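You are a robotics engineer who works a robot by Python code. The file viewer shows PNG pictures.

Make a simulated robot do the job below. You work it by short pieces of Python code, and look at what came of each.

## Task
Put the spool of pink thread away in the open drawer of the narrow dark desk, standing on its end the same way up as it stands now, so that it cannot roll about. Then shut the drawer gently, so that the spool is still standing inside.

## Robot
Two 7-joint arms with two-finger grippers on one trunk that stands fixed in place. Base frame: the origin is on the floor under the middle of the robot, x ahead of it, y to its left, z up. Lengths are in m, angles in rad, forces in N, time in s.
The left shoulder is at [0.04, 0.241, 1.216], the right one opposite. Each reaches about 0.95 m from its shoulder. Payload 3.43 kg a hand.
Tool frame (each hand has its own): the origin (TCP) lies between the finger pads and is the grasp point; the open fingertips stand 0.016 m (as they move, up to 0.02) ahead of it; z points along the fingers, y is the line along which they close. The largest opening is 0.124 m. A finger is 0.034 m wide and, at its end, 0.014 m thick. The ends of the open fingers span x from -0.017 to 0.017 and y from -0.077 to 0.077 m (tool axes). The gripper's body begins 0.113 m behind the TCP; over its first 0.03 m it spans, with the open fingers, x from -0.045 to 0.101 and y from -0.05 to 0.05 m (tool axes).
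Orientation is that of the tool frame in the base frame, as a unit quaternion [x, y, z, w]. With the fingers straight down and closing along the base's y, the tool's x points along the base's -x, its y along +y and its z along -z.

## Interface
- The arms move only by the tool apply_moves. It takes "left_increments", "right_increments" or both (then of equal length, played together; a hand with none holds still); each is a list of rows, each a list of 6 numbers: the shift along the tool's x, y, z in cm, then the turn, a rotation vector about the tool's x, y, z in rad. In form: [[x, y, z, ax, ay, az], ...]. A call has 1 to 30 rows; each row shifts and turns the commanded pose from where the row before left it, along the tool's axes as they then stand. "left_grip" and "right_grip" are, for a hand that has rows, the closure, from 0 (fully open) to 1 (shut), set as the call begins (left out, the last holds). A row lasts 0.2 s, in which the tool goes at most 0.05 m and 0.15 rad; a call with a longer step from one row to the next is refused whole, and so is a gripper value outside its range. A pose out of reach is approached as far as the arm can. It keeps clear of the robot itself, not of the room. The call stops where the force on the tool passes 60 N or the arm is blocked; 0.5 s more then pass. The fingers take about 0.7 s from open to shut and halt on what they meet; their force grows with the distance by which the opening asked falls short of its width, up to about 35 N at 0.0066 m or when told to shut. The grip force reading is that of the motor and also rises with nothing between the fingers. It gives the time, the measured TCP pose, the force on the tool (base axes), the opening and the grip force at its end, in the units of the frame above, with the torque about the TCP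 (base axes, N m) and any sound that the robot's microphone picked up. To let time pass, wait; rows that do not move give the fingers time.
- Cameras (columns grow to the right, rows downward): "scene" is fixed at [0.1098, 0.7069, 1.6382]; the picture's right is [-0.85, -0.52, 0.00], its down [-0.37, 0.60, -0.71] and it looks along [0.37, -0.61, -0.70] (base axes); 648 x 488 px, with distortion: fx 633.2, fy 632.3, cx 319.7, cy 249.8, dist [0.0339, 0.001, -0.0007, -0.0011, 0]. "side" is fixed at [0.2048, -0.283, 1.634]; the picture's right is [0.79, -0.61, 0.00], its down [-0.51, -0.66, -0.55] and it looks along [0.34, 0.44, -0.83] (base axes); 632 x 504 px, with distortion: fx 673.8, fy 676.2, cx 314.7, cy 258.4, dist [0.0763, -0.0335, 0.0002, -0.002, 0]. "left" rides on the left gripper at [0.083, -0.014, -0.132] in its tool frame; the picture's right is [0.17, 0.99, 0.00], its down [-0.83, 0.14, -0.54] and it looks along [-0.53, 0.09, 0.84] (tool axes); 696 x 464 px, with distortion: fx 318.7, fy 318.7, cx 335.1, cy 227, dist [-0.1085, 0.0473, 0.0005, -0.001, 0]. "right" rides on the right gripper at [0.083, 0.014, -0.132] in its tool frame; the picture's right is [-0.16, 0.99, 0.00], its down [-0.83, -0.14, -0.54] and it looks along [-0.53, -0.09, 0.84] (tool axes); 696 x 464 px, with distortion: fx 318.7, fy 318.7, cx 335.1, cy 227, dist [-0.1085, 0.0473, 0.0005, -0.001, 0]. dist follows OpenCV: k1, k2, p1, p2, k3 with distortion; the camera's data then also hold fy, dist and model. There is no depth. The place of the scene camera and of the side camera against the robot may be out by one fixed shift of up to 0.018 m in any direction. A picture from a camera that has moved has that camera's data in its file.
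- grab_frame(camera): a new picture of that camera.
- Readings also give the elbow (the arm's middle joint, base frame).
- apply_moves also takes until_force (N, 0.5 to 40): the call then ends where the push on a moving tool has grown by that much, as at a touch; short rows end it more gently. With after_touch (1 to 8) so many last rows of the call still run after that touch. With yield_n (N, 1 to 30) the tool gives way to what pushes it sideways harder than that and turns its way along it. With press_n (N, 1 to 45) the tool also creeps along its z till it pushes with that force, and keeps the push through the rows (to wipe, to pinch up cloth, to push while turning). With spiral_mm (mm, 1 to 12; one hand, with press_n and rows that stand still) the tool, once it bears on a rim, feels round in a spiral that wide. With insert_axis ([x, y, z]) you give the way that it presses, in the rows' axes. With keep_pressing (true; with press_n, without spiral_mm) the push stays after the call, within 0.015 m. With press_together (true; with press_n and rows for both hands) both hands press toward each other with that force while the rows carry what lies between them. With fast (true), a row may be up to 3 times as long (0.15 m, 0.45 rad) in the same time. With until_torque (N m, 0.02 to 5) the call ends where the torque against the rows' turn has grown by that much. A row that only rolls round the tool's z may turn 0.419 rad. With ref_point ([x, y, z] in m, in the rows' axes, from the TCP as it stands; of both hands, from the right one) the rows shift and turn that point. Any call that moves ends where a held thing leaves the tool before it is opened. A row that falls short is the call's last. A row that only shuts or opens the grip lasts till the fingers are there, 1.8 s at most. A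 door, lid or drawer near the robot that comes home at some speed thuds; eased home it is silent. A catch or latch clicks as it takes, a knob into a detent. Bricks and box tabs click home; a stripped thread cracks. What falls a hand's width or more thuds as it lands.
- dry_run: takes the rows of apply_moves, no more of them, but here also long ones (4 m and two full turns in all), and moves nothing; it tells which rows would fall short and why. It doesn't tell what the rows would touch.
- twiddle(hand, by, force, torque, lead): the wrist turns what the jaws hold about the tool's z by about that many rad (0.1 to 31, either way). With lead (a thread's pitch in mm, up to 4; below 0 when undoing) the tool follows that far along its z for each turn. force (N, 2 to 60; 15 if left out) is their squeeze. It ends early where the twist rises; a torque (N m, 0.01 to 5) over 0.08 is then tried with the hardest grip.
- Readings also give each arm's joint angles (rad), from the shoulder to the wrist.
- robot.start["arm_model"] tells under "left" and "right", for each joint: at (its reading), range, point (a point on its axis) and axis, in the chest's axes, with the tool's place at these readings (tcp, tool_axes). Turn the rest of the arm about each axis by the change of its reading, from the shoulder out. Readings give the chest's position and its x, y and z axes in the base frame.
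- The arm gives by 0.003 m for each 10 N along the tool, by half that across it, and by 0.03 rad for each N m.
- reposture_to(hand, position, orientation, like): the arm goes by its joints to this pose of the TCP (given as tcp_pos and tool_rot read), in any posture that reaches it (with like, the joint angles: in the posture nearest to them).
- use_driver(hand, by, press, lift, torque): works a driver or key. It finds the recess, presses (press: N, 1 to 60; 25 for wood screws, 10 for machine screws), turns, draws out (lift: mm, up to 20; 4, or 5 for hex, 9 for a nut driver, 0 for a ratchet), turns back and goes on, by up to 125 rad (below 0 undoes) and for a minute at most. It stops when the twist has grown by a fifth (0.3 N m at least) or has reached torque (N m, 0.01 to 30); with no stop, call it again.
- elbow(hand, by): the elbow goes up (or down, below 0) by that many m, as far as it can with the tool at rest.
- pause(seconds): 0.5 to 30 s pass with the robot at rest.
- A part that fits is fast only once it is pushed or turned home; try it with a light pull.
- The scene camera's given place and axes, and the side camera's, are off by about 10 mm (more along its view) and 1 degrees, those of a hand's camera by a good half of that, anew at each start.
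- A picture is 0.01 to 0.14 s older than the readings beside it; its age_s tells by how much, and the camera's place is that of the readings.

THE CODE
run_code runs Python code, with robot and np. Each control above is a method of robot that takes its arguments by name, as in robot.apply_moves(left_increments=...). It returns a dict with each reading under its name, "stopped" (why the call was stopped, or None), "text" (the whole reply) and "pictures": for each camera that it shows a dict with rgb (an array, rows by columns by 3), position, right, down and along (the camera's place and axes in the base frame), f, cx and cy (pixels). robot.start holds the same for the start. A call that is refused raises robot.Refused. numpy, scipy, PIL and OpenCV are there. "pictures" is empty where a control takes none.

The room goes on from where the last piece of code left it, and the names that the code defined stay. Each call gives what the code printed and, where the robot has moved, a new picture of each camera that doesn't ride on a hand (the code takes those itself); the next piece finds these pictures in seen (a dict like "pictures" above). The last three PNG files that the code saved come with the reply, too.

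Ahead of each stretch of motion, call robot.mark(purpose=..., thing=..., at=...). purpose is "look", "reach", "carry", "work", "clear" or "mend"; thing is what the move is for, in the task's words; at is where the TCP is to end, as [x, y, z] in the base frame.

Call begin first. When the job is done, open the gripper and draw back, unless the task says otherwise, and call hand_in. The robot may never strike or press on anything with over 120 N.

Request:
begin()

```text
The code runs in /workdir/runs/start0.
t: 0.0
left_tcp_pos: [0.5319, 0.4401, 1.0863]
left_tool_rot: [-0.099, 0.995, 0.0, 0.001]
left_force: [-0.6, -0.7, -0.7]
left_wrist_torque: [0.03, -0.04, 0.01]
left_gripper_width: 0.1238
left_grasp_force: 0.1
left_joint angles: [1.588, -0.326, 1.272, 1.552, 0.654, 2.393, 1.206]
left_elbow: [0.3962, 0.151, 1.2301]
right_tcp_pos: [0.5643, -0.1632, 1.0819]
right_tool_rot: [-0.098, 0.995, 0.001, 0.0]
right_force: [-0.1, -0.7, 0.0]
right_wrist_torque: [-0.06, 0.02, 0.0]
right_gripper_width: 0.1242
right_grasp_force: 0.0
right_joint angles: [1.766, 0.59, -1.552, 1.56, 2.45, -2.101, 1.501]
right_elbow: [0.3554, -0.4189, 1.2764]
chest position: [-0.0005, 0.0001, 1.2164]
chest axes: [[1.0, 0.0, 0.0], [0.0, 1.0, 0.0], [0.0, 0.0, 1.0]]
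at 0 s; pictures: scene, side
```

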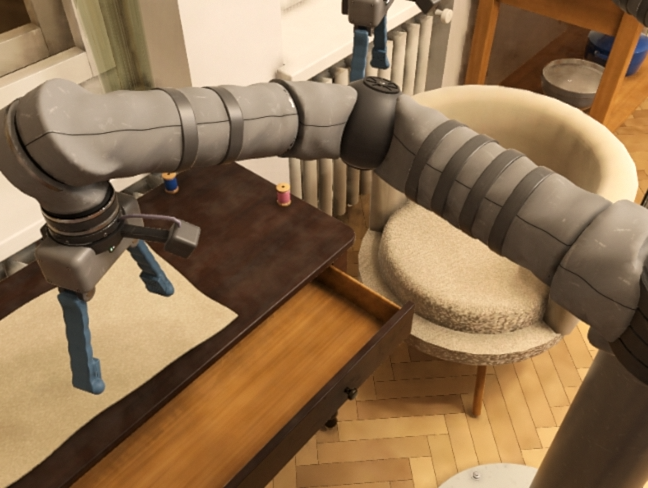

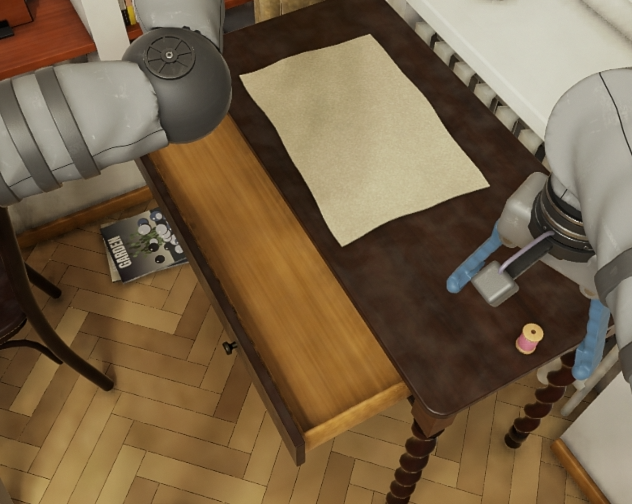

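```python
from PIL import Image
import cv2
print(robot.start.keys())
print(robot.start['arm_model'])
P={}
for c in ['scene','side','left','right']:
    r=robot.grab_frame(camera=c)
    p=r['pictures'][c]; P[c]=p
    print(c,{k:v for k,v in p.items() if k!='rgb'})
Image.fromarray(P['left']['rgb']).save('l.png');Image.fromarray(P['right']['rgb']).save('r.png')
```

```text
dict_keys(['stopped', 'text', 't', 'left_tcp_pos', 'left_tool_rot', 'left_force', 'left_wrist_torque', 'left_gripper_width', 'left_grasp_force', 'left_joint angles', 'left_elbow', 'right_tcp_pos', 'right_tool_rot', 'right_force', 'right_wrist_torque', 'right_gripper_width', 'right_grasp_force', 'right_joint angles', 'right_elbow', 'chest position', 'chest axes', 'pictures', 'arm_model'])
{'left': {'at': [1.58825, -0.32673, 1.27182, 1.55212, 0.65485, 2.39302, 1.20532], 'range': [[-1.15192, 2.96706], [-0.40143, 2.56563], [-2.56563, 2.56563], [0.03491, 2.51327], [-2.86234, 2.86234], [-2.86234, 2.86234], [-3.00197, 3.00197]], 'point': [[0.04, 0.1683, 0.0], [0.04, 0.2412, 0.0], [0.1441, 0.206, 0.0018], [0.3963, 0.152, 0.0154], [0.4596, 0.2371, 0.0477], [0.5318, 0.4405, 0.1156], [0.5319, 0.4406, 0.0606]], 'axis': [[0.0, -1.0, 0.0], [-0.0174, 0.0, 0.9998], [-0.947, 0.3209, -0.0165], [-0.1112, -0.279, 0.9538], [-0.3191, -0.8989, -0.3002], [-0.7323, -0.4632, 0.4992], [-0.0008, -0.0008, 1.0]], 'slides': [False, False, False, False, False, False, False], 'tcp': [0.532, 0.4407, -0.1294], 'tool_axes': [[-0.9804, -0.1969, -0.0009], [-0.1969, 0.9804, 0.0007], [0.0008, 0.0008, -1.0]]}, 'right': {'at': [1.76645, 0.59079, -1.55073, 1.56085, 2.45009, -2.10068, 1.50186], 'range': [[-1.15192, 2.96706], [-0.40143, 2.56563], [-2.56563, 2.56563], [0.03491, 2.51327], [-2.86234, 2.86234], [-2.86234, 2.86234], [-3.00197, 3.00197]],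 'point': [[0.04, -0.1684, 0.0], [0.04, -0.2413, 0.0], [0.1295, -0.3025, 0.0177], [0.3553, -0.4193, 0.0631], [0.4392, -0.3492, 0.0819], [0.5638, -0.1626, 0.1112], [0.5638, -0.1625, 0.0562]], 'axis': [[0.0, -1.0, 0.0], [0.1943, 0.0, -0.9809], [0.8147, -0.557, 0.1614], [-0.2053, -0.0166, 0.9786], [0.5504, 0.8248, 0.1295], [0.8591, 0.1115, -0.4995], [0.0007, 0.0003, -1.0]], 'slides': [False, False, False, False, False, False, False], 'tcp': [0.5639, -0.1625, -0.1338], 'tool_axes': [[-0.9805, -0.1967, -0.0008], [-0.1967, 0.9805, 0.0001], [0.0007, 0.0003, -1.0]]}}
scene {'position': array([0.1098, 0.7069, 1.6382]), 'right': array([-0.8526, -0.5226,  0.    ]), 'down': array([-0.3681,  0.6006, -0.7098]), 'along': array([ 0.3709, -0.6052, -0.7044]), 'f': 633.2, 'cx': 319.7, 'cy': 249.8, 'fy': 632.3, 'dist': array([ 0.0339,  0.001 , -0.0007, -0.0011,  0.    ]), 'model': 'radial', 'age_s': 0.097}
side {'position': array([ 0.2048, -0.283 ,  1.634 ]), 'right': array([ 0.794 , -0.6079,  0.    ]), 'down': array([-0.5066, -0.6617, -0.5527]), 'along': array([ 0.336 ,  0.4389, -0.8334]), 'f': 673.8, 'cx': 314.7, 'cy': 258.4, 'fy': 676.2, 'dist': array([ 0.0763, -0.0335,  0.0002, -0.002 ,  0.    ]), 'model': 'radial', 'age_s': 0.098}
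left {'position': array([0.4535, 0.4118, 1.2184]), 'right': array([-3.564e-01,  9.343e-01,  8.000e-04]), 'down': array([0.7869, 0.2996, 0.5396]), 'along': array([ 0.5039,  0.1929, -0.8419]), 'f': 318.7, 'cx': 335.1, 'cy': 227.0, 'fy': 318.7, 'dist': array([-0.1085,  0.0473,  0.0005, -0.001 ,  0.    ]), 'model': 'radial', 'age_s': 0.083}
right {'position': array([ 0.4799, -0.1665,  1.2148]), 'right': array([-3.120e-02,  9.995e-01,  3.000e-04]), 'down': array([0.8411, 0.0261, 0.5403]), 'along': array([ 0.54  ,  0.0171, -0.8416]), 'f': 318.7, 'cx': 335.1, 'cy': 227.0, 'fy': 318.7, 'dist': array([-0.1085,  0.0473,  0.0005, -0.001 ,  0.    ]), 'model': 'radial', 'age_s': 0.105}
at 0 s; pictures: l.png, r.png
```

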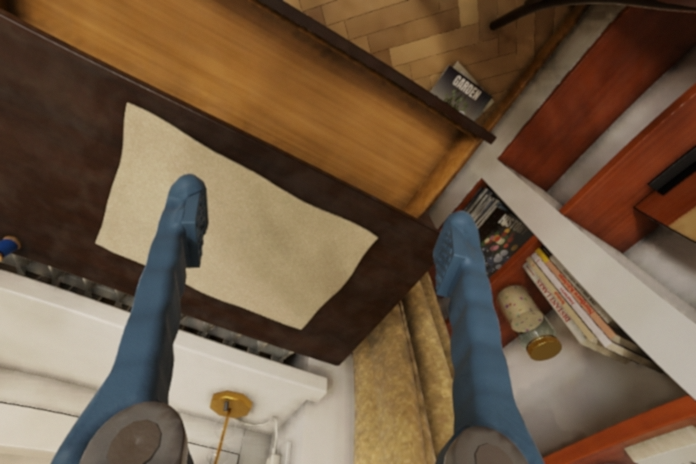

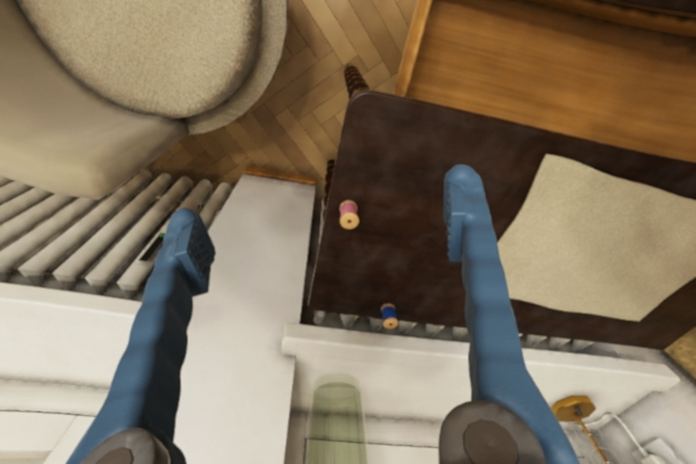

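```python
def crop(p,x0,y0,x1,y1,s,name,step=10):
    im=p['rgb'] if isinstance(p,dict) else p
    c=cv2.resize(im[y0:y1,x0:x1],None,fx=s,fy=s,interpolation=cv2.INTER_CUBIC)
    c=np.ascontiguousarray(c)
    for x in range((x0+step-1)//step*step,x1,step):
        X=int((x-x0+0.5)*s); cv2.line(c,(X,0),(X,6),(0,255,0),1); cv2.putText(c,str(x),(X-12,18),0,0.35,(0,255,0),1)
    for y in range((y0+step-1)//step*step,y1,step):
        Y=int((y-y0+0.5)*s); cv2.line(c,(0,Y),(6,Y),(0,255,0),1); cv2.putText(c,str(y),(8,Y+4),0,0.35,(0,255,0),1)
    if name: Image.fromarray(c).save(name)
    return c
def K(p): return np.array([[p['f'],0,p['cx']],[0,p['fy'],p['cy']],[0,0,1.]])
def Rm(p): return np.array([p['right'],p['down'],p['along']])
def ray(p,uv):
    n=cv2.undistortPointsIter(np.array([[uv]],float),K(p),np.array(p['dist'],float),None,None,(3,100,1e-10))[0,0]
    d=Rm(p).T@np.array([n[0],n[1],1]); return np.array(p['position']),d/np.linalg.norm(d)
def proj(p,X):
    X=np.atleast_2d(np.array(X,float)); c=(X-p['position'])@Rm(p).T
    return cv2.projectPoints(c,np.zeros(3),np.zeros(3),K(p),np.array(p['dist'],float))[0][:,0]
def tri(obs):
    A=np.zeros((3,3));b=np.zeros(3);rs=[]
    for p,uv in obs:
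        o,d=ray(p,uv);M=np.eye(3)-np.outer(d,d);A+=M;b+=M@o;rs.append((o,M))
    X=np.linalg.solve(A,b);return X.round(4),[round(float(np.linalg.norm(M@(X-o))),4) for o,M in rs]
def onz(p,uv,z):
    o,d=ray(p,uv);return (o+d*(z-o[2])/d[2]).round(4)
a=crop(P['scene'],255,165,315,225,8,None);b=crop(P['side'],500,310,560,370,8,None);c=crop(P['right'],320,185,380,245,8,None)
Image.fromarray(np.hstack([a,b,c])).save('a.png')
crop(P['scene'],250,200,450,440,4,'b.png',20)
crop(P['side'],200,290,480,500,4,'c.png',20)
```

```text
at 0 s; pictures: a.png, b.png, c.png
```

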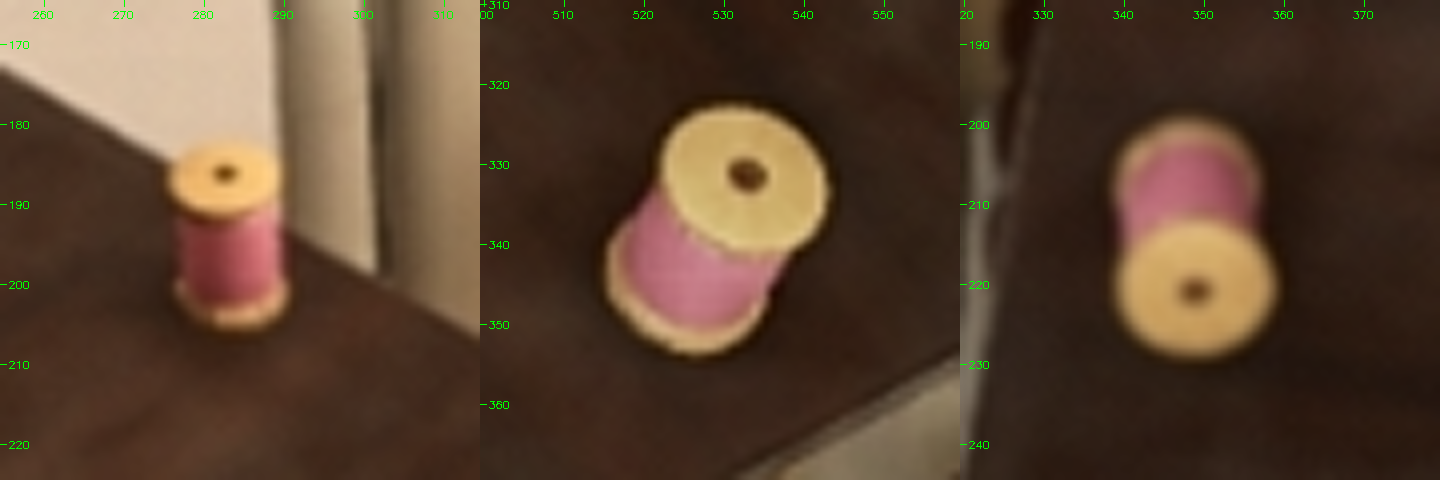

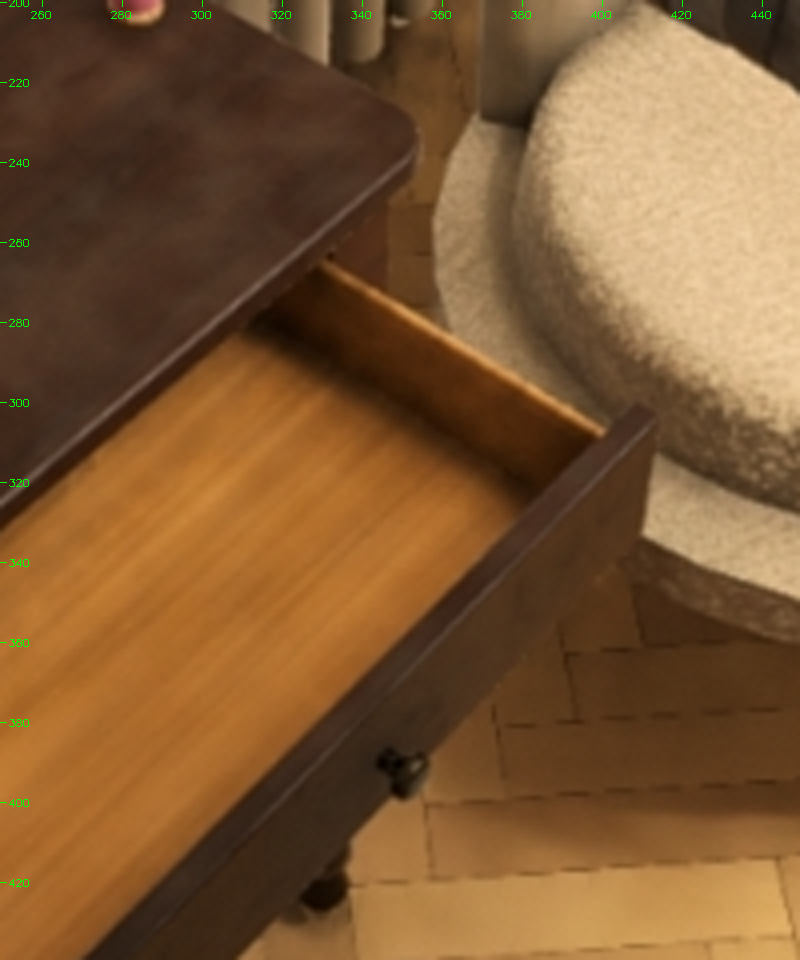

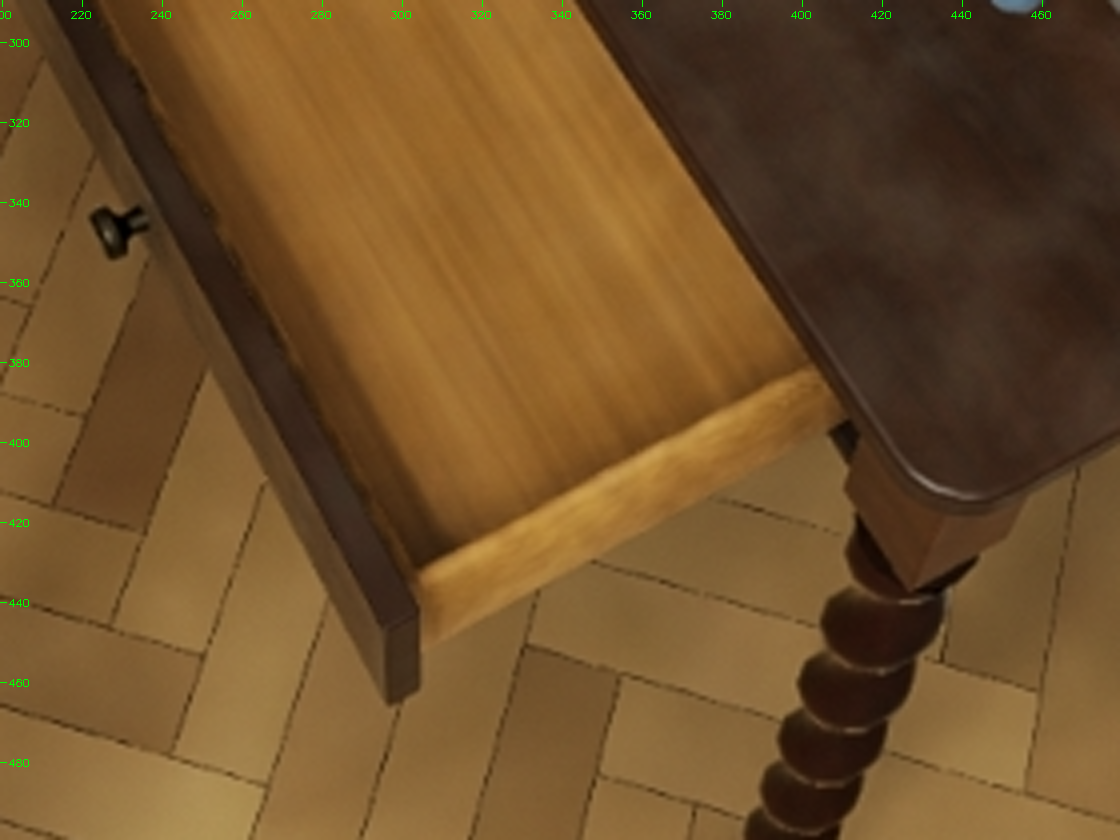

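```python
S,D,L,R=P['scene'],P['side'],P['left'],P['right']
top=[(S,(282.7,186.2)),(D,(532.9,331.4)),(R,(348.9,220.8))]
print('top',tri(top),tri(top[:2]),tri(top[1:]),tri(top[::2]))
print('bottom',tri([(S,(283.4,201.2)),(D,(525.2,344.5)),(R,(347.9,207.5))]))
print('front corner outer top',tri([(S,(413.5,304)),(D,(296,446))]))
print('front corner inner top',tri([(S,(409.3,300.5)),(D,(304,442))]))
print('front corner outer bot',tri([(S,(409.5,333.5)),(D,(297,466))]))
print('knob',tri([(S,(352,393.3)),(D,(226,347.5))]))
print('cloth corner',tri([(S,(238.5,316)),(D,(342.5,246)),(L,(127.5,102)),(R,(547,154))]))
crop(D,120,100,280,330,4,'a.png',20)
crop(R,330,0,696,200,3,'b.png',20)
crop(L,250,0,520,260,3,'c.png',20)
```

```text
top (array([ 0.7145, -0.13  ,  0.8069]), [0.0032, 0.0128, 0.0156]) (array([ 0.705 , -0.1231,  0.8093]), [0.0033, 0.0033]) (array([ 0.6284, -0.1493,  0.9515]), [0.011, 0.011]) (array([ 0.7258, -0.1382,  0.7991]), [0.0076, 0.0076])
bottom (array([ 0.7151, -0.13  ,  0.7655]), [0.0031, 0.0129, 0.0156])
front corner outer top (array([ 0.3618, -0.0352,  0.7386]), [0.0015, 0.0015])
front corner inner top (array([ 0.3726, -0.0379,  0.7399]), [0.0022, 0.0022])
front corner outer bot (array([ 0.3608, -0.0351,  0.6508]), [0.002, 0.002])
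knob (array([0.3764, 0.1654, 0.693 ]), [0.0001, 0.0001])
cloth corner (array([0.6211, 0.1683, 0.7565]), [0.0101, 0.013, 0.0147, 0.0077])
at 0 s; pictures: a.png, b.png, c.png
```

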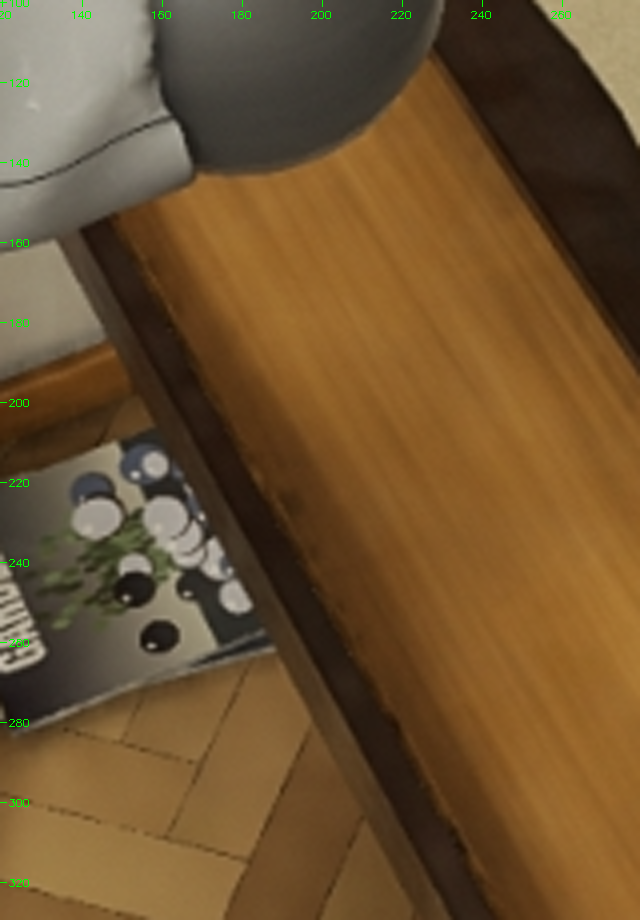

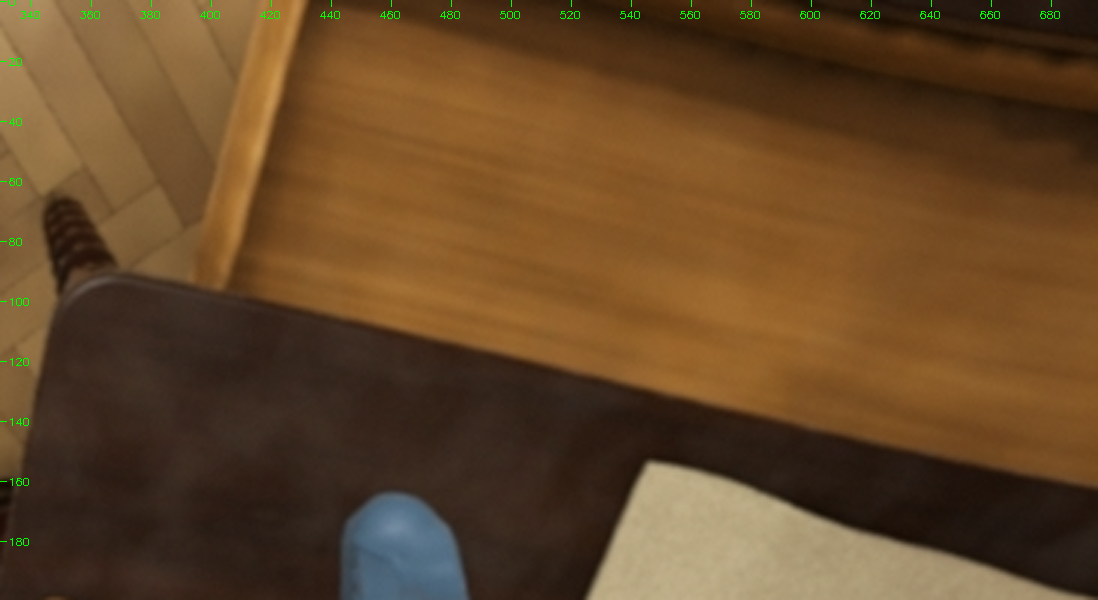

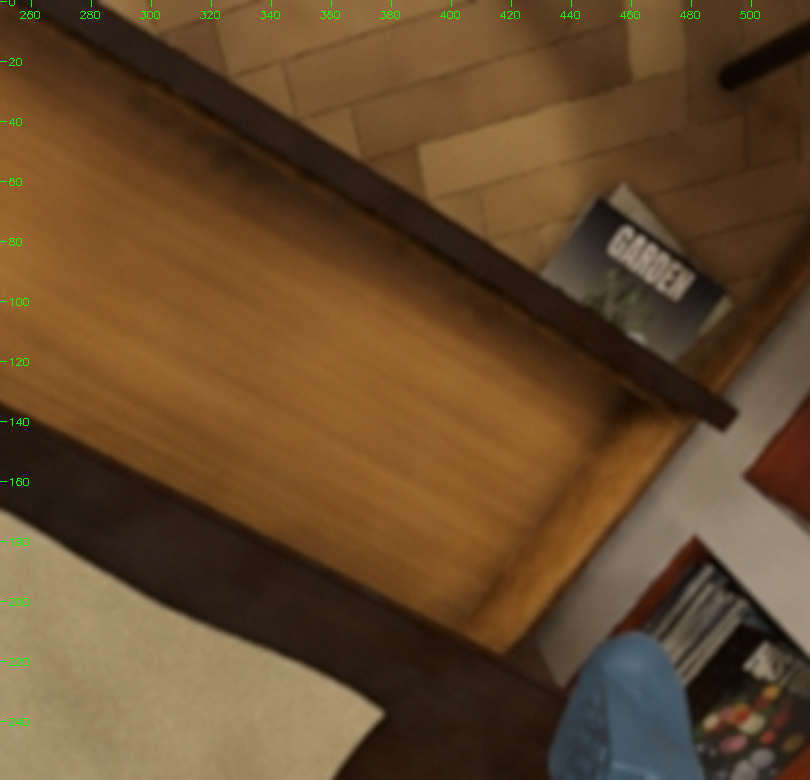

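```python
def tiles(lst,name,h=16,s=10,cols=4):
    T=[]
    for p,(u,v) in lst:
        u=int(u);v=int(v);H,W=p['rgb'].shape[:2]
        u=min(max(u,h),W-h);v=min(max(v,h),H-h)
        T.append(crop(p,u-h,v-h,u+h,v+h,s,None,5 if h<20 else 10))
    while len(T)%cols:T.append(T[0]*0)
    Image.fromarray(np.vstack([np.hstack(T[i:i+cols]) for i in range(0,len(T),cols)])).save(name)
tiles([(S,(238,316)),(D,(342,246)),(L,(127,102)),(R,(547,154)),(D,(489,186)),(L,(95,242)),(D,(239,76)),(L,(378,238)),(D,(371,34)),(L,(302,329)),(R,(640,321)),(R,(390,318))],'a.png')
tiles([(D,(458,282)),(D,(585,365)),(S,(90,378)),(S,(160,284)),(S,(358,70)),(S,(381,60)),(S,(170,183)),(R,(190,235)),(R,(462,190)),(L,(190,198)),(L,(456,235))],'b.png',h=27,s=6)
```

```text
at 0 s; pictures: a.png, b.png
```

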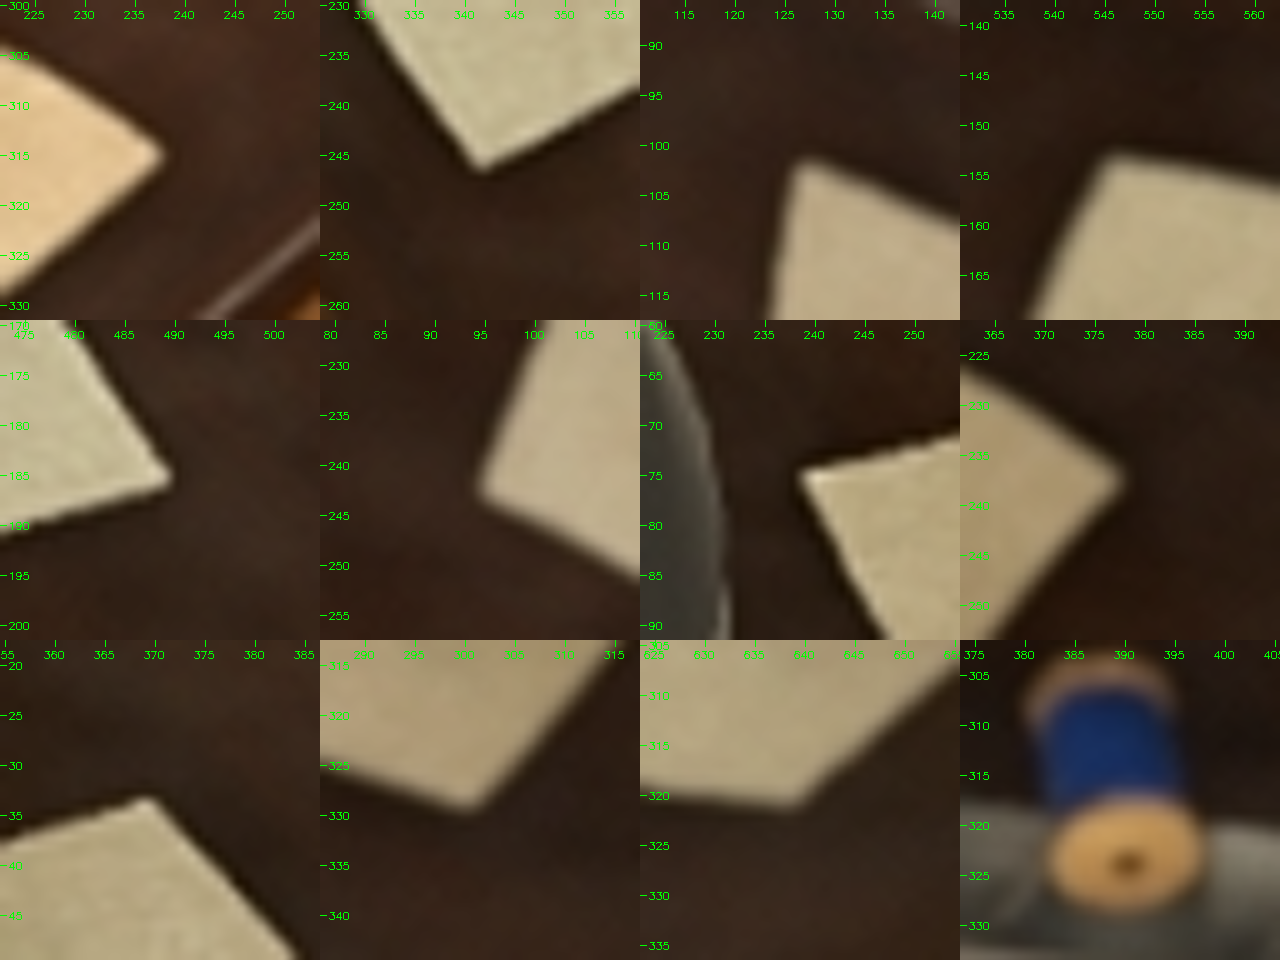

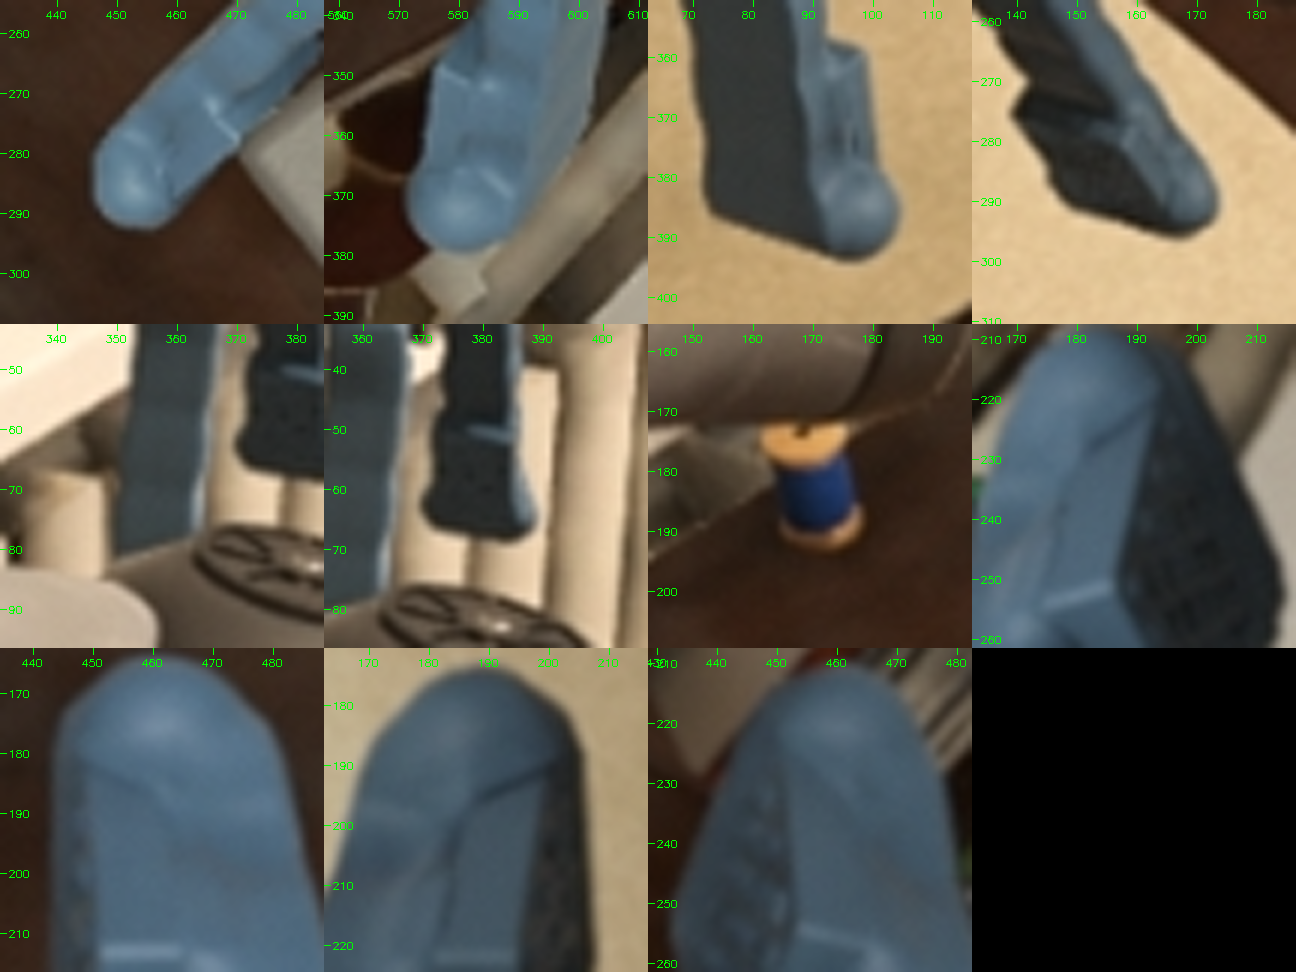

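```python
from scipy.spatial.transform import Rotation as Rot, Slerp
from scipy.optimize import least_squares
st=robot.start
def pose(r,h): return np.array(r[h+'_tcp_pos'],float),Rot.from_quat(r[h+'_tool_rot'])
views={'S':(S,'scene',None),'D':(D,'side',None),'L':(L,'left',pose(st,'left')),'R':(R,'right',pose(st,'right'))}
obs={
'top':{'S':(282.7,186.2),'D':(532.9,331.4),'R':(348.9,220.8)},
'blue':{'S':(168.3,173.3),'R':(390.3,323.8)},
'A':{'S':(238.3,315),'D':(341.5,247),'L':(126.3,101.2),'R':(545.3,152.8)},
'B':{'D':(490,186),'L':(94.2,243)},
'E':{'D':(238.3,75),'L':(378.5,237.5)},
'C':{'D':(369.6,33),'L':(301.2,330),'R':(639.5,321.4)},
'fo':{'S':(413.5,304),'D':(296,446)},
'fi':{'S':(409.3,300.5),'D':(304,442)},
'fb':{'S':(409.5,333.5),'D':(297,466)},
'knob':{'S':(352,393.3),'D':(226,347.5)},
}
fobs=[('D',pose(st,'right'),1,(453.5,285.3)),('D',pose(st,'right'),-1,(580.5,370.7)),('S',pose(st,'left'),1,(96.5,386)),('S',pose(st,'left'),-1,(167,289.3)),('S',pose(st,'right'),-1,(384.5,64.5)),
('R',pose(st,'right'),-1,(183,226)),('R',pose(st,'right'),1,(462,181.5)),('L',pose(st,'left'),-1,(188.5,191.5)),('L',pose(st,'left'),1,(460.5,228))]
cams=['scene','side','left','right']
def corr(p,cam,tp,c):
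    q=dict(p);dt=c[:3];dr=c[3:]
    if tp is not None: dt=tp[1].apply(dt);dr=tp[1].apply(dr)
    Rr=Rot.from_rotvec(dr);q['position']=p['position']+dt
    for k in('right','down','along'):q[k]=Rr.apply(p[k])
    return q
def BA():
    global CC,V,X
    names=list(obs)
    X0=[tri([(views[v][0],uv) for v,uv in obs[n].items()])[0] for n in names]
    b0=np.array([0.011,0.0695,0.009])
    x0=np.r_[np.zeros(24),b0,np.ravel(X0)]
    def f(x):
        global CC,V,X
        CC={c:x[6*i:6*i+6] for i,c in enumerate(cams)};b=x[24:27];X=dict(zip(names,x[27:].reshape(-1,3)))
        V={k:corr(p,c,tp,CC[c]) for k,(p,c,tp) in views.items()}
        r=[]
        for n in names:
            for v,uv in obs[n].items(): r+=list((proj(V[v],X[n])[0]-uv)/0.7)
        for v,tp,s,uv in fobs: r+=list((proj(V[v],tp[0]+tp[1].apply(b*[1,s,1]))[0]-uv)/(1.2 if views[v][2] is None else 2.5))
        for c in cams:
            sg=[.011]*3+[.012]*3 if c in('scene','side') else [.004]*3+[.007]*3
            r+=list(CC[c]/sg)
        r+=list((b-b0)/0.002)
        return np.array(r)
    s=least_squares(f,x0,x_scale=0.01);r=f(s.x)
    print('cost',s.cost,'max',abs(r).max(),'ball',s.x[24:27].round(4))
    for c in cams:print(c,CC[c].round(4))
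    for n in names:print(n,X[n].round(4))
BA()
```

```text
cost 11.97046644273186 max 1.8459404533414836 ball [0.0103 0.0702 0.0082]
scene [ 0.0109 -0.0164 -0.0035  0.0068 -0.003   0.0088]
side [ 0.0051 -0.0058  0.0194 -0.0054 -0.0069 -0.001 ]
left [ 0.0062  0.002   0.001  -0.0042  0.0001  0.0101]
right [-0.0017  0.0074  0.0044 -0.002   0.0012 -0.0002]
top [ 0.7293 -0.1293  0.8027]
blue [ 0.9579 -0.0372  0.8031]
A [0.6242 0.1671 0.7607]
B [0.9052 0.1124 0.7611]
E [0.7124 0.5927 0.7665]
C [0.9941 0.5388 0.7637]
fo [ 0.3791 -0.0396  0.735 ]
fi [ 0.3903 -0.0423  0.7362]
fb [ 0.3788 -0.0402  0.646 ]
knob [0.3921 0.1623 0.6944]
at 0 s; pictures: none, as the robot has not moved
```

```python
Sv,Dv,Lv,Rv=V['S'],V['D'],V['L'],V['R']
print('left front corner',onz(Lv,(496,136.5),0.736),onz(Lv,(491,143),0.736))
print('desk edge R',[onz(Rv,u,0.755) for u in[(400,95.5),(550,131.5),(690,161.5)]])
print('desk edge L',[onz(Lv,u,0.755) for u in[(250,133.5),(416,217)]])
print('desk edge S',[onz(Sv,u,0.76) for u in[(250,324),(345,245)]])
print('side wall top S',[onz(Sv,u,0.725) for u in[(331,265.5),(400,307.5)]])
print('side wall top D',[onz(Dv,u,0.725) for u in[(305,433),(402,382)]])
print('side wall front tri',tri([(Sv,(400,307.5)),(Dv,(304.5,433))]))
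for z in(0.65,0.66,0.67,0.68): print(z,'floor/side junction S',[onz(Sv,u,z) for u in[(315,279),(382,322)]])
for z in(0.755,0.76,0.765):print(z,proj(Sv,[.7293,-.1293,z]),proj(Dv,[.7293,-.1293,z]),proj(Rv,[.7293,-.1293,z]))
print('diam',np.linalg.norm(onz(Rv,(338.9,220.5),.8027)-onz(Rv,(359.2,220.5),.8027)))
g=lambda p:(255*(p['rgb']/255.)**0.55).astype(np.uint8)
crop(g(S),295,250,425,345,8,'a.png',10)
crop(g(D),120,140,280,380,4,'b.png',20)
```

```text
left front corner [0.491  0.7004 0.736 ] [0.5029 0.6989 0.736 ]
desk edge R [array([ 0.5553, -0.0668,  0.755 ]), array([0.593 , 0.1657, 0.755 ]), array([0.6306, 0.4109, 0.755 ])]
desk edge L [array([0.6145, 0.3437, 0.755 ]), array([0.6581, 0.6401, 0.755 ])]
desk edge S [array([0.5949, 0.1718, 0.76  ]), array([ 0.5533, -0.0853,  0.76  ])]
side wall top S [array([ 0.5649, -0.0518,  0.725 ]), array([ 0.3997, -0.027 ,  0.725 ])]
side wall top D [array([ 0.4017, -0.0299,  0.725 ]), array([ 0.5612, -0.0556,  0.725 ])]
side wall front tri (array([ 0.4011, -0.0289,  0.7226]), [0.0006, 0.0006])
0.65 floor/side junction S [array([ 0.6098, -0.0618,  0.65  ]), array([ 0.436 , -0.0343,  0.65  ])]
0.66 floor/side junction S [array([ 0.6048, -0.0542,  0.66  ]), array([ 0.4328, -0.0269,  0.66  ])]
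0.67 floor/side junction S [array([ 0.5998, -0.0466,  0.67  ]), array([ 0.4296, -0.0196,  0.67  ])]
0.68 floor/side junction S [array([ 0.5949, -0.0389,  0.68  ]), array([ 0.4264, -0.0122,  0.68  ])]
0.755 [[283.78530309 203.69801707]] [[523.82564076 346.62615283]] [[347.90057946 205.54875544]]
0.76 [[283.67482314 201.90464612]] [[524.73713652 345.10054264]] [[348.01289953 207.04073498]]
0.765 [[283.56372232 200.10166834]] [[525.65652642 343.56210228]] [[348.12701244 208.55766291]]
diam 0.03051327579923206
at 0 s; pictures: a.png, b.png
```

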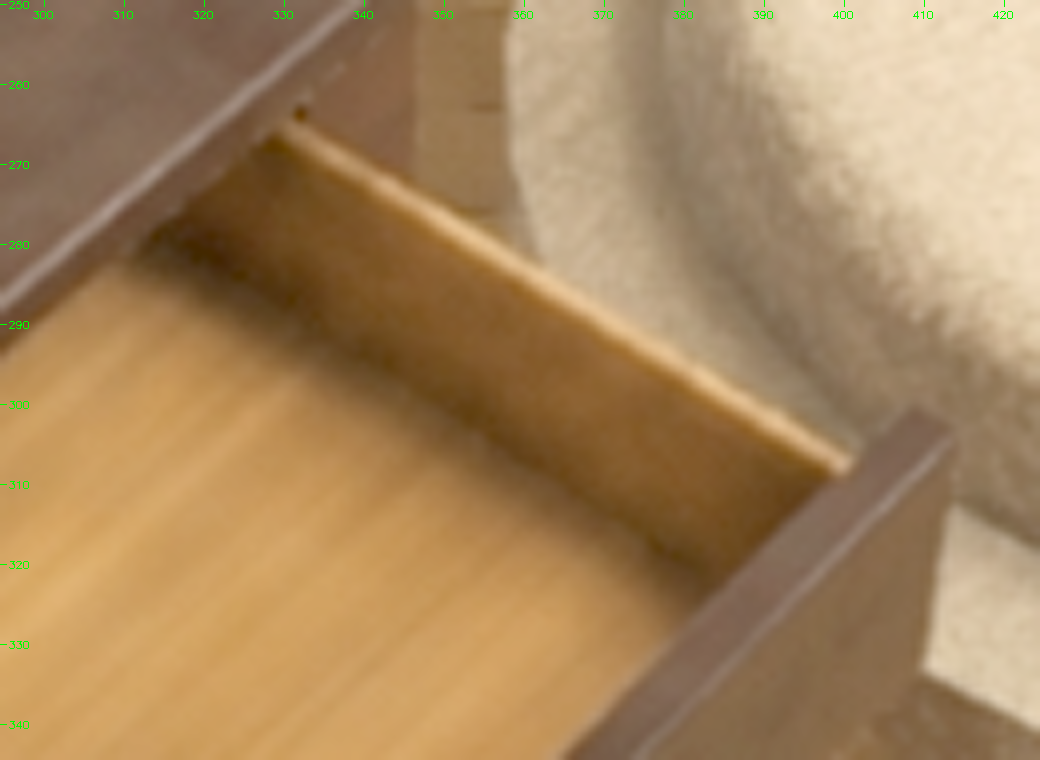

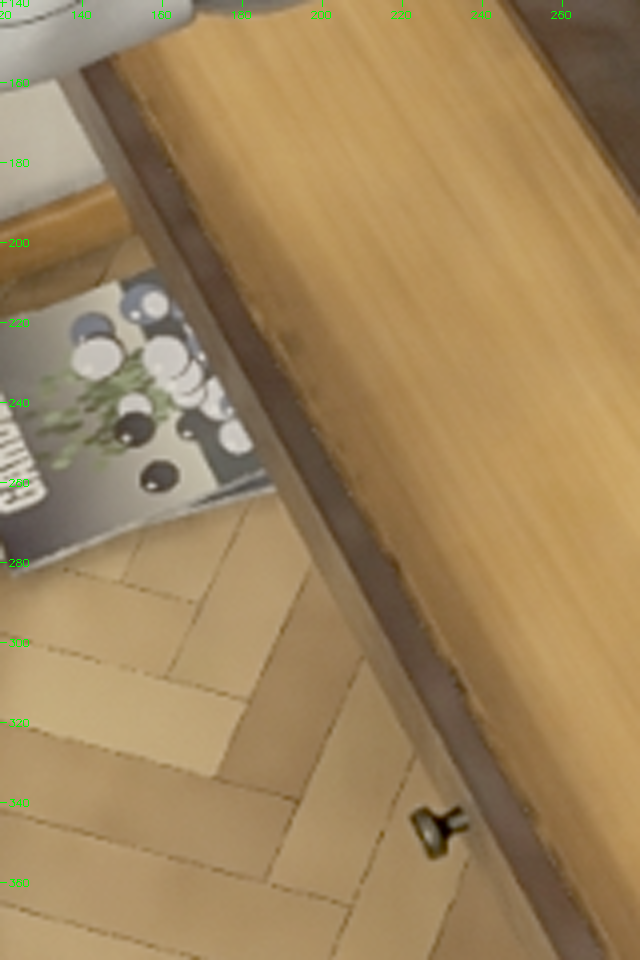

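```python
yaw=-0.155
U=np.array([np.cos(yaw),np.sin(yaw),0]);W=np.array([-np.sin(yaw),np.cos(yaw),0]);Z=np.array([0,0,1.])
def uvz(u,v,z):return u*U+v*W+z*Z
def touv(p):return np.array([p@U,p@W,p[2]]).round(4)
def ori(yw,tilt=0): # tilt>0: fingers lean forward
    return Rot.from_euler('z',yw)*Rot.from_euler('y',-tilt)*Rot.from_quat([0,1,0,0])
def rows_from(p0,R0,poses):
    rows=[];p,Rr=p0,R0
    for q,Q in poses:
        rows.append(list(Rr.inv().apply(q-p)*100)+list((Rr.inv()*Q).as_rotvec()));p,Rr=q,Q
    return [[float(a) for a in r] for r in rows]
p0,R0=pose(st,'right')
way=[(np.array([.729,-.129,.86]),ori(yaw)),(np.array([.729,-.129,.786]),ori(yaw)),(np.array([.729,-.129,.83]),ori(yaw)),(uvz(.485,.17,.82),ori(yaw)),(uvz(.485,.17,.685),ori(yaw)),(uvz(.485,.17,.79),ori(yaw)),(uvz(.34,.22,.79),ori(yaw,.5)),(uvz(.32,.22,.70),ori(yaw,.7)),(uvz(.45,.22,.70),ori(yaw,.7)),(uvz(.56,.22,.70),ori(yaw,.7))]
print(robot.dry_run(right_increments=rows_from(p0,R0,way))['text'])
pl,Rl=pose(st,'left')
way=[(uvz(.35,.42,.82),ori(yaw,.6)),(uvz(.34,.393,.70),ori(yaw,.75)),(uvz(.45,.393,.70),ori(yaw,.75)),(uvz(.58,.393,.70),ori(yaw,.75))]
print(robot.dry_run(left_increments=rows_from(pl,Rl,way))['text'])
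print(touv(X['knob']),touv(X['fo']),touv(X['top']),touv(pl))
```

```text
right hand would fall short: row 1, 2, 3 (row 1: the arm is stretched; short by 0.003 m and 0.0 rad; another posture of the arm reaches the last pose)
every row is in reach
[0.3624 0.2208 0.6944] [0.3807 0.0194 0.735 ] [ 0.7406 -0.0152  0.8027] [0.4576 0.5169 1.0863]
at 0 s; pictures: scene, side
```

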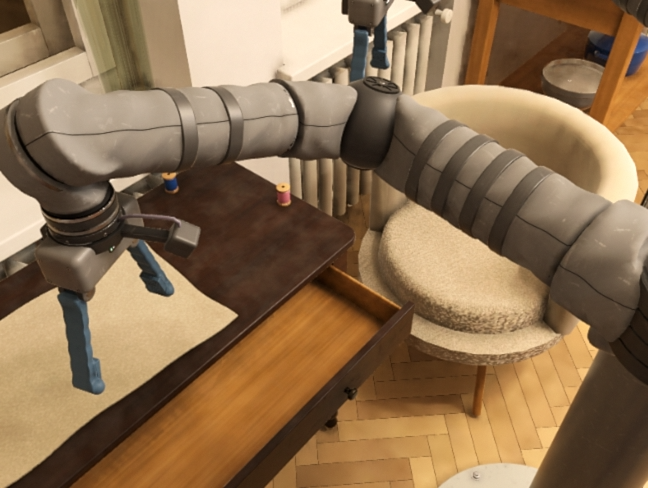

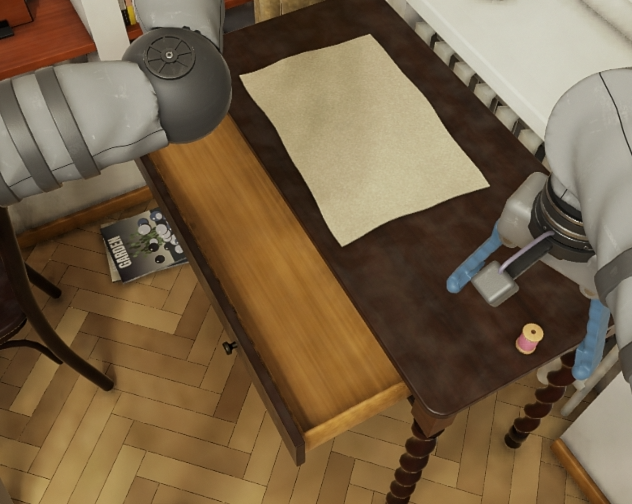

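```python
for T in (0.15,0.22,0.3):
    G=ori(yaw,T)
    way=[(np.array([.715,-.127,.85]),G),(np.array([.729,-.129,.786]),G),(np.array([.729,-.129,.83]),G),(uvz(.49,.17,.82),G),(uvz(.49,.17,.68),G),(uvz(.48,.17,.79),G),(uvz(.45,.05,.92),G)]
    print(T,robot.dry_run(right_increments=rows_from(p0,R0,way))['text'])
from scipy.interpolate import BSpline
def path(ctrl,Ra,Rb,n,rot_span=(0,1),ramp=0.3):
    ctrl=np.array(ctrl,float);k=min(2,len(ctrl)-1);m=len(ctrl)
    t=np.r_[[0]*k,np.linspace(0,1,m-k+1),[1]*k];pts=BSpline(t,ctrl,k)(np.linspace(0,1,800))
    s=np.r_[0,np.cumsum(np.linalg.norm(np.diff(pts,axis=0),axis=1))];s/=s[-1]
    tt=(np.arange(n)+.5)/n;v=np.minimum(1,np.minimum(tt,1-tt)/ramp);v=np.sin(v*np.pi/2);a=np.cumsum(v)/v.sum()
    sl=Slerp([0,1],Rot.concatenate([Ra,Rb]));out=[]
    for x in a:
        w=np.clip((x-rot_span[0])/(rot_span[1]-rot_span[0]),0,1)
        out.append((np.array([np.interp(x,s,pts[:,i]) for i in range(3)]),sl(w)))
    return out
def show(r,h):
    p,Q=pose(r,h);print('t',r['t'],'stopped',r['stopped'],'pos',p,'uv',touv(p),'z-axis',Q.apply([0,0,1]).round(3),'F',r[h+'_force'],'w',r[h+'_gripper_width'],'gf',r[h+'_grasp_force'],'q',r[h+'_joint angles'],'elbow',r[h+'_elbow'])
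G=ori(yaw,0.24)
pre=np.array([.729,-.129,.787])-0.065*G.apply([0,0,1])
rows=rows_from(p0,R0,path([p0,pre-0.10*G.apply([0,0,1]),pre],R0,G,10))
print(pre,np.round(rows,2));print(robot.dry_run(right_increments=rows)['text'])
```

```text
0.15 every row is in reach
0.22 every row is in reach
0.3 every row is in reach
[ 0.71373456 -0.12661472  0.85013697] [[-0.64  0.07  0.66  0.   -0.01  0.01]
 [-1.72  0.21  1.85  0.   -0.02  0.03]
 [-2.21  0.34  2.64  0.01 -0.03  0.04]
 [-2.1   0.41  2.87  0.01 -0.03  0.04]
 [-1.86  0.46  3.02  0.01 -0.03  0.04]
 [-1.58  0.47  3.18  0.01 -0.03  0.04]
 [-1.25  0.44  3.33  0.01 -0.03  0.04]
 [-0.81  0.32  3.34  0.01 -0.03  0.04]
 [-0.29  0.12  2.51  0.   -0.02  0.03]
 [-0.02  0.01  0.93  0.   -0.01  0.01]]
every row is in reach
at 0 s; pictures: scene, side
```

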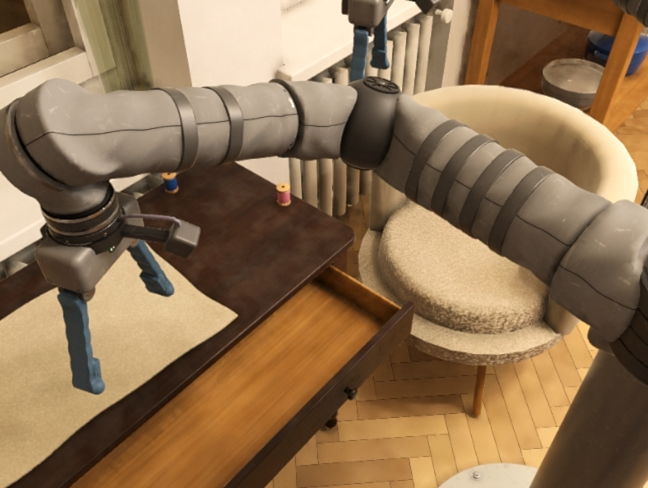

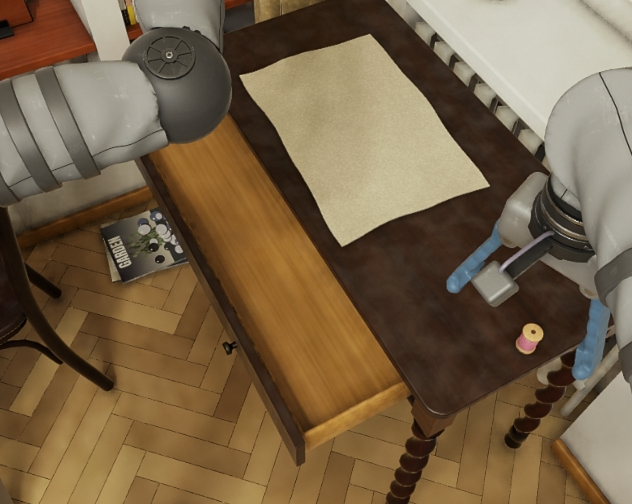

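```python
robot.mark(purpose="reach",thing="spool of pink thread",at=[.729,-.129,.787])
r1=robot.apply_moves(right_increments=rows,right_grip=0.5);show(r1,'right')
print(r1['pictures'].keys())
def grab(c):return robot.grab_frame(camera=c)['pictures'][c]
R1=grab('right');S1=grab('scene');D1=grab('side')
Image.fromarray(R1['rgb']).save('r.png')
R1c=corr(R1,'right',pose(r1,'right'),CC['right'])
for n in('top','blue','A','B','C'):print(n,proj(R1c,X[n]))
pp,QQ=pose(r1,'right')
tiles([(R1,proj(R1c,X['top']-[0,0,.015])[0]),(S1,proj(Sv,pp-[0,0,.02])[0]),(D1,proj(Dv,pp-[0,0,.02])[0])],'a.png',h=45,s=5,cols=3)
```

```text
t 2.6 stopped None pos [ 0.7141 -0.1265  0.8497] uv [ 0.7251 -0.0147  0.8497] z-axis [ 0.232 -0.037 -0.972] F [-0.6, 0.3, -0.1] w 0.0625 gf 0.0 q [1.353, 0.284, -1.539, 1.011, 1.663, -1.531, 1.374] elbow [0.3929, -0.3134, 1.1328]
dict_keys([])
top [[323.42761523 191.44039021]]
blue [[473.37033692 323.70307222]]
A [[ 4523.55695665 -3107.57196202]]
B [[609.52172508 231.85100051]]
C [[2219.11106036  127.40134158]]
at 3 s; pictures: scene, side, r.png, a.png
```

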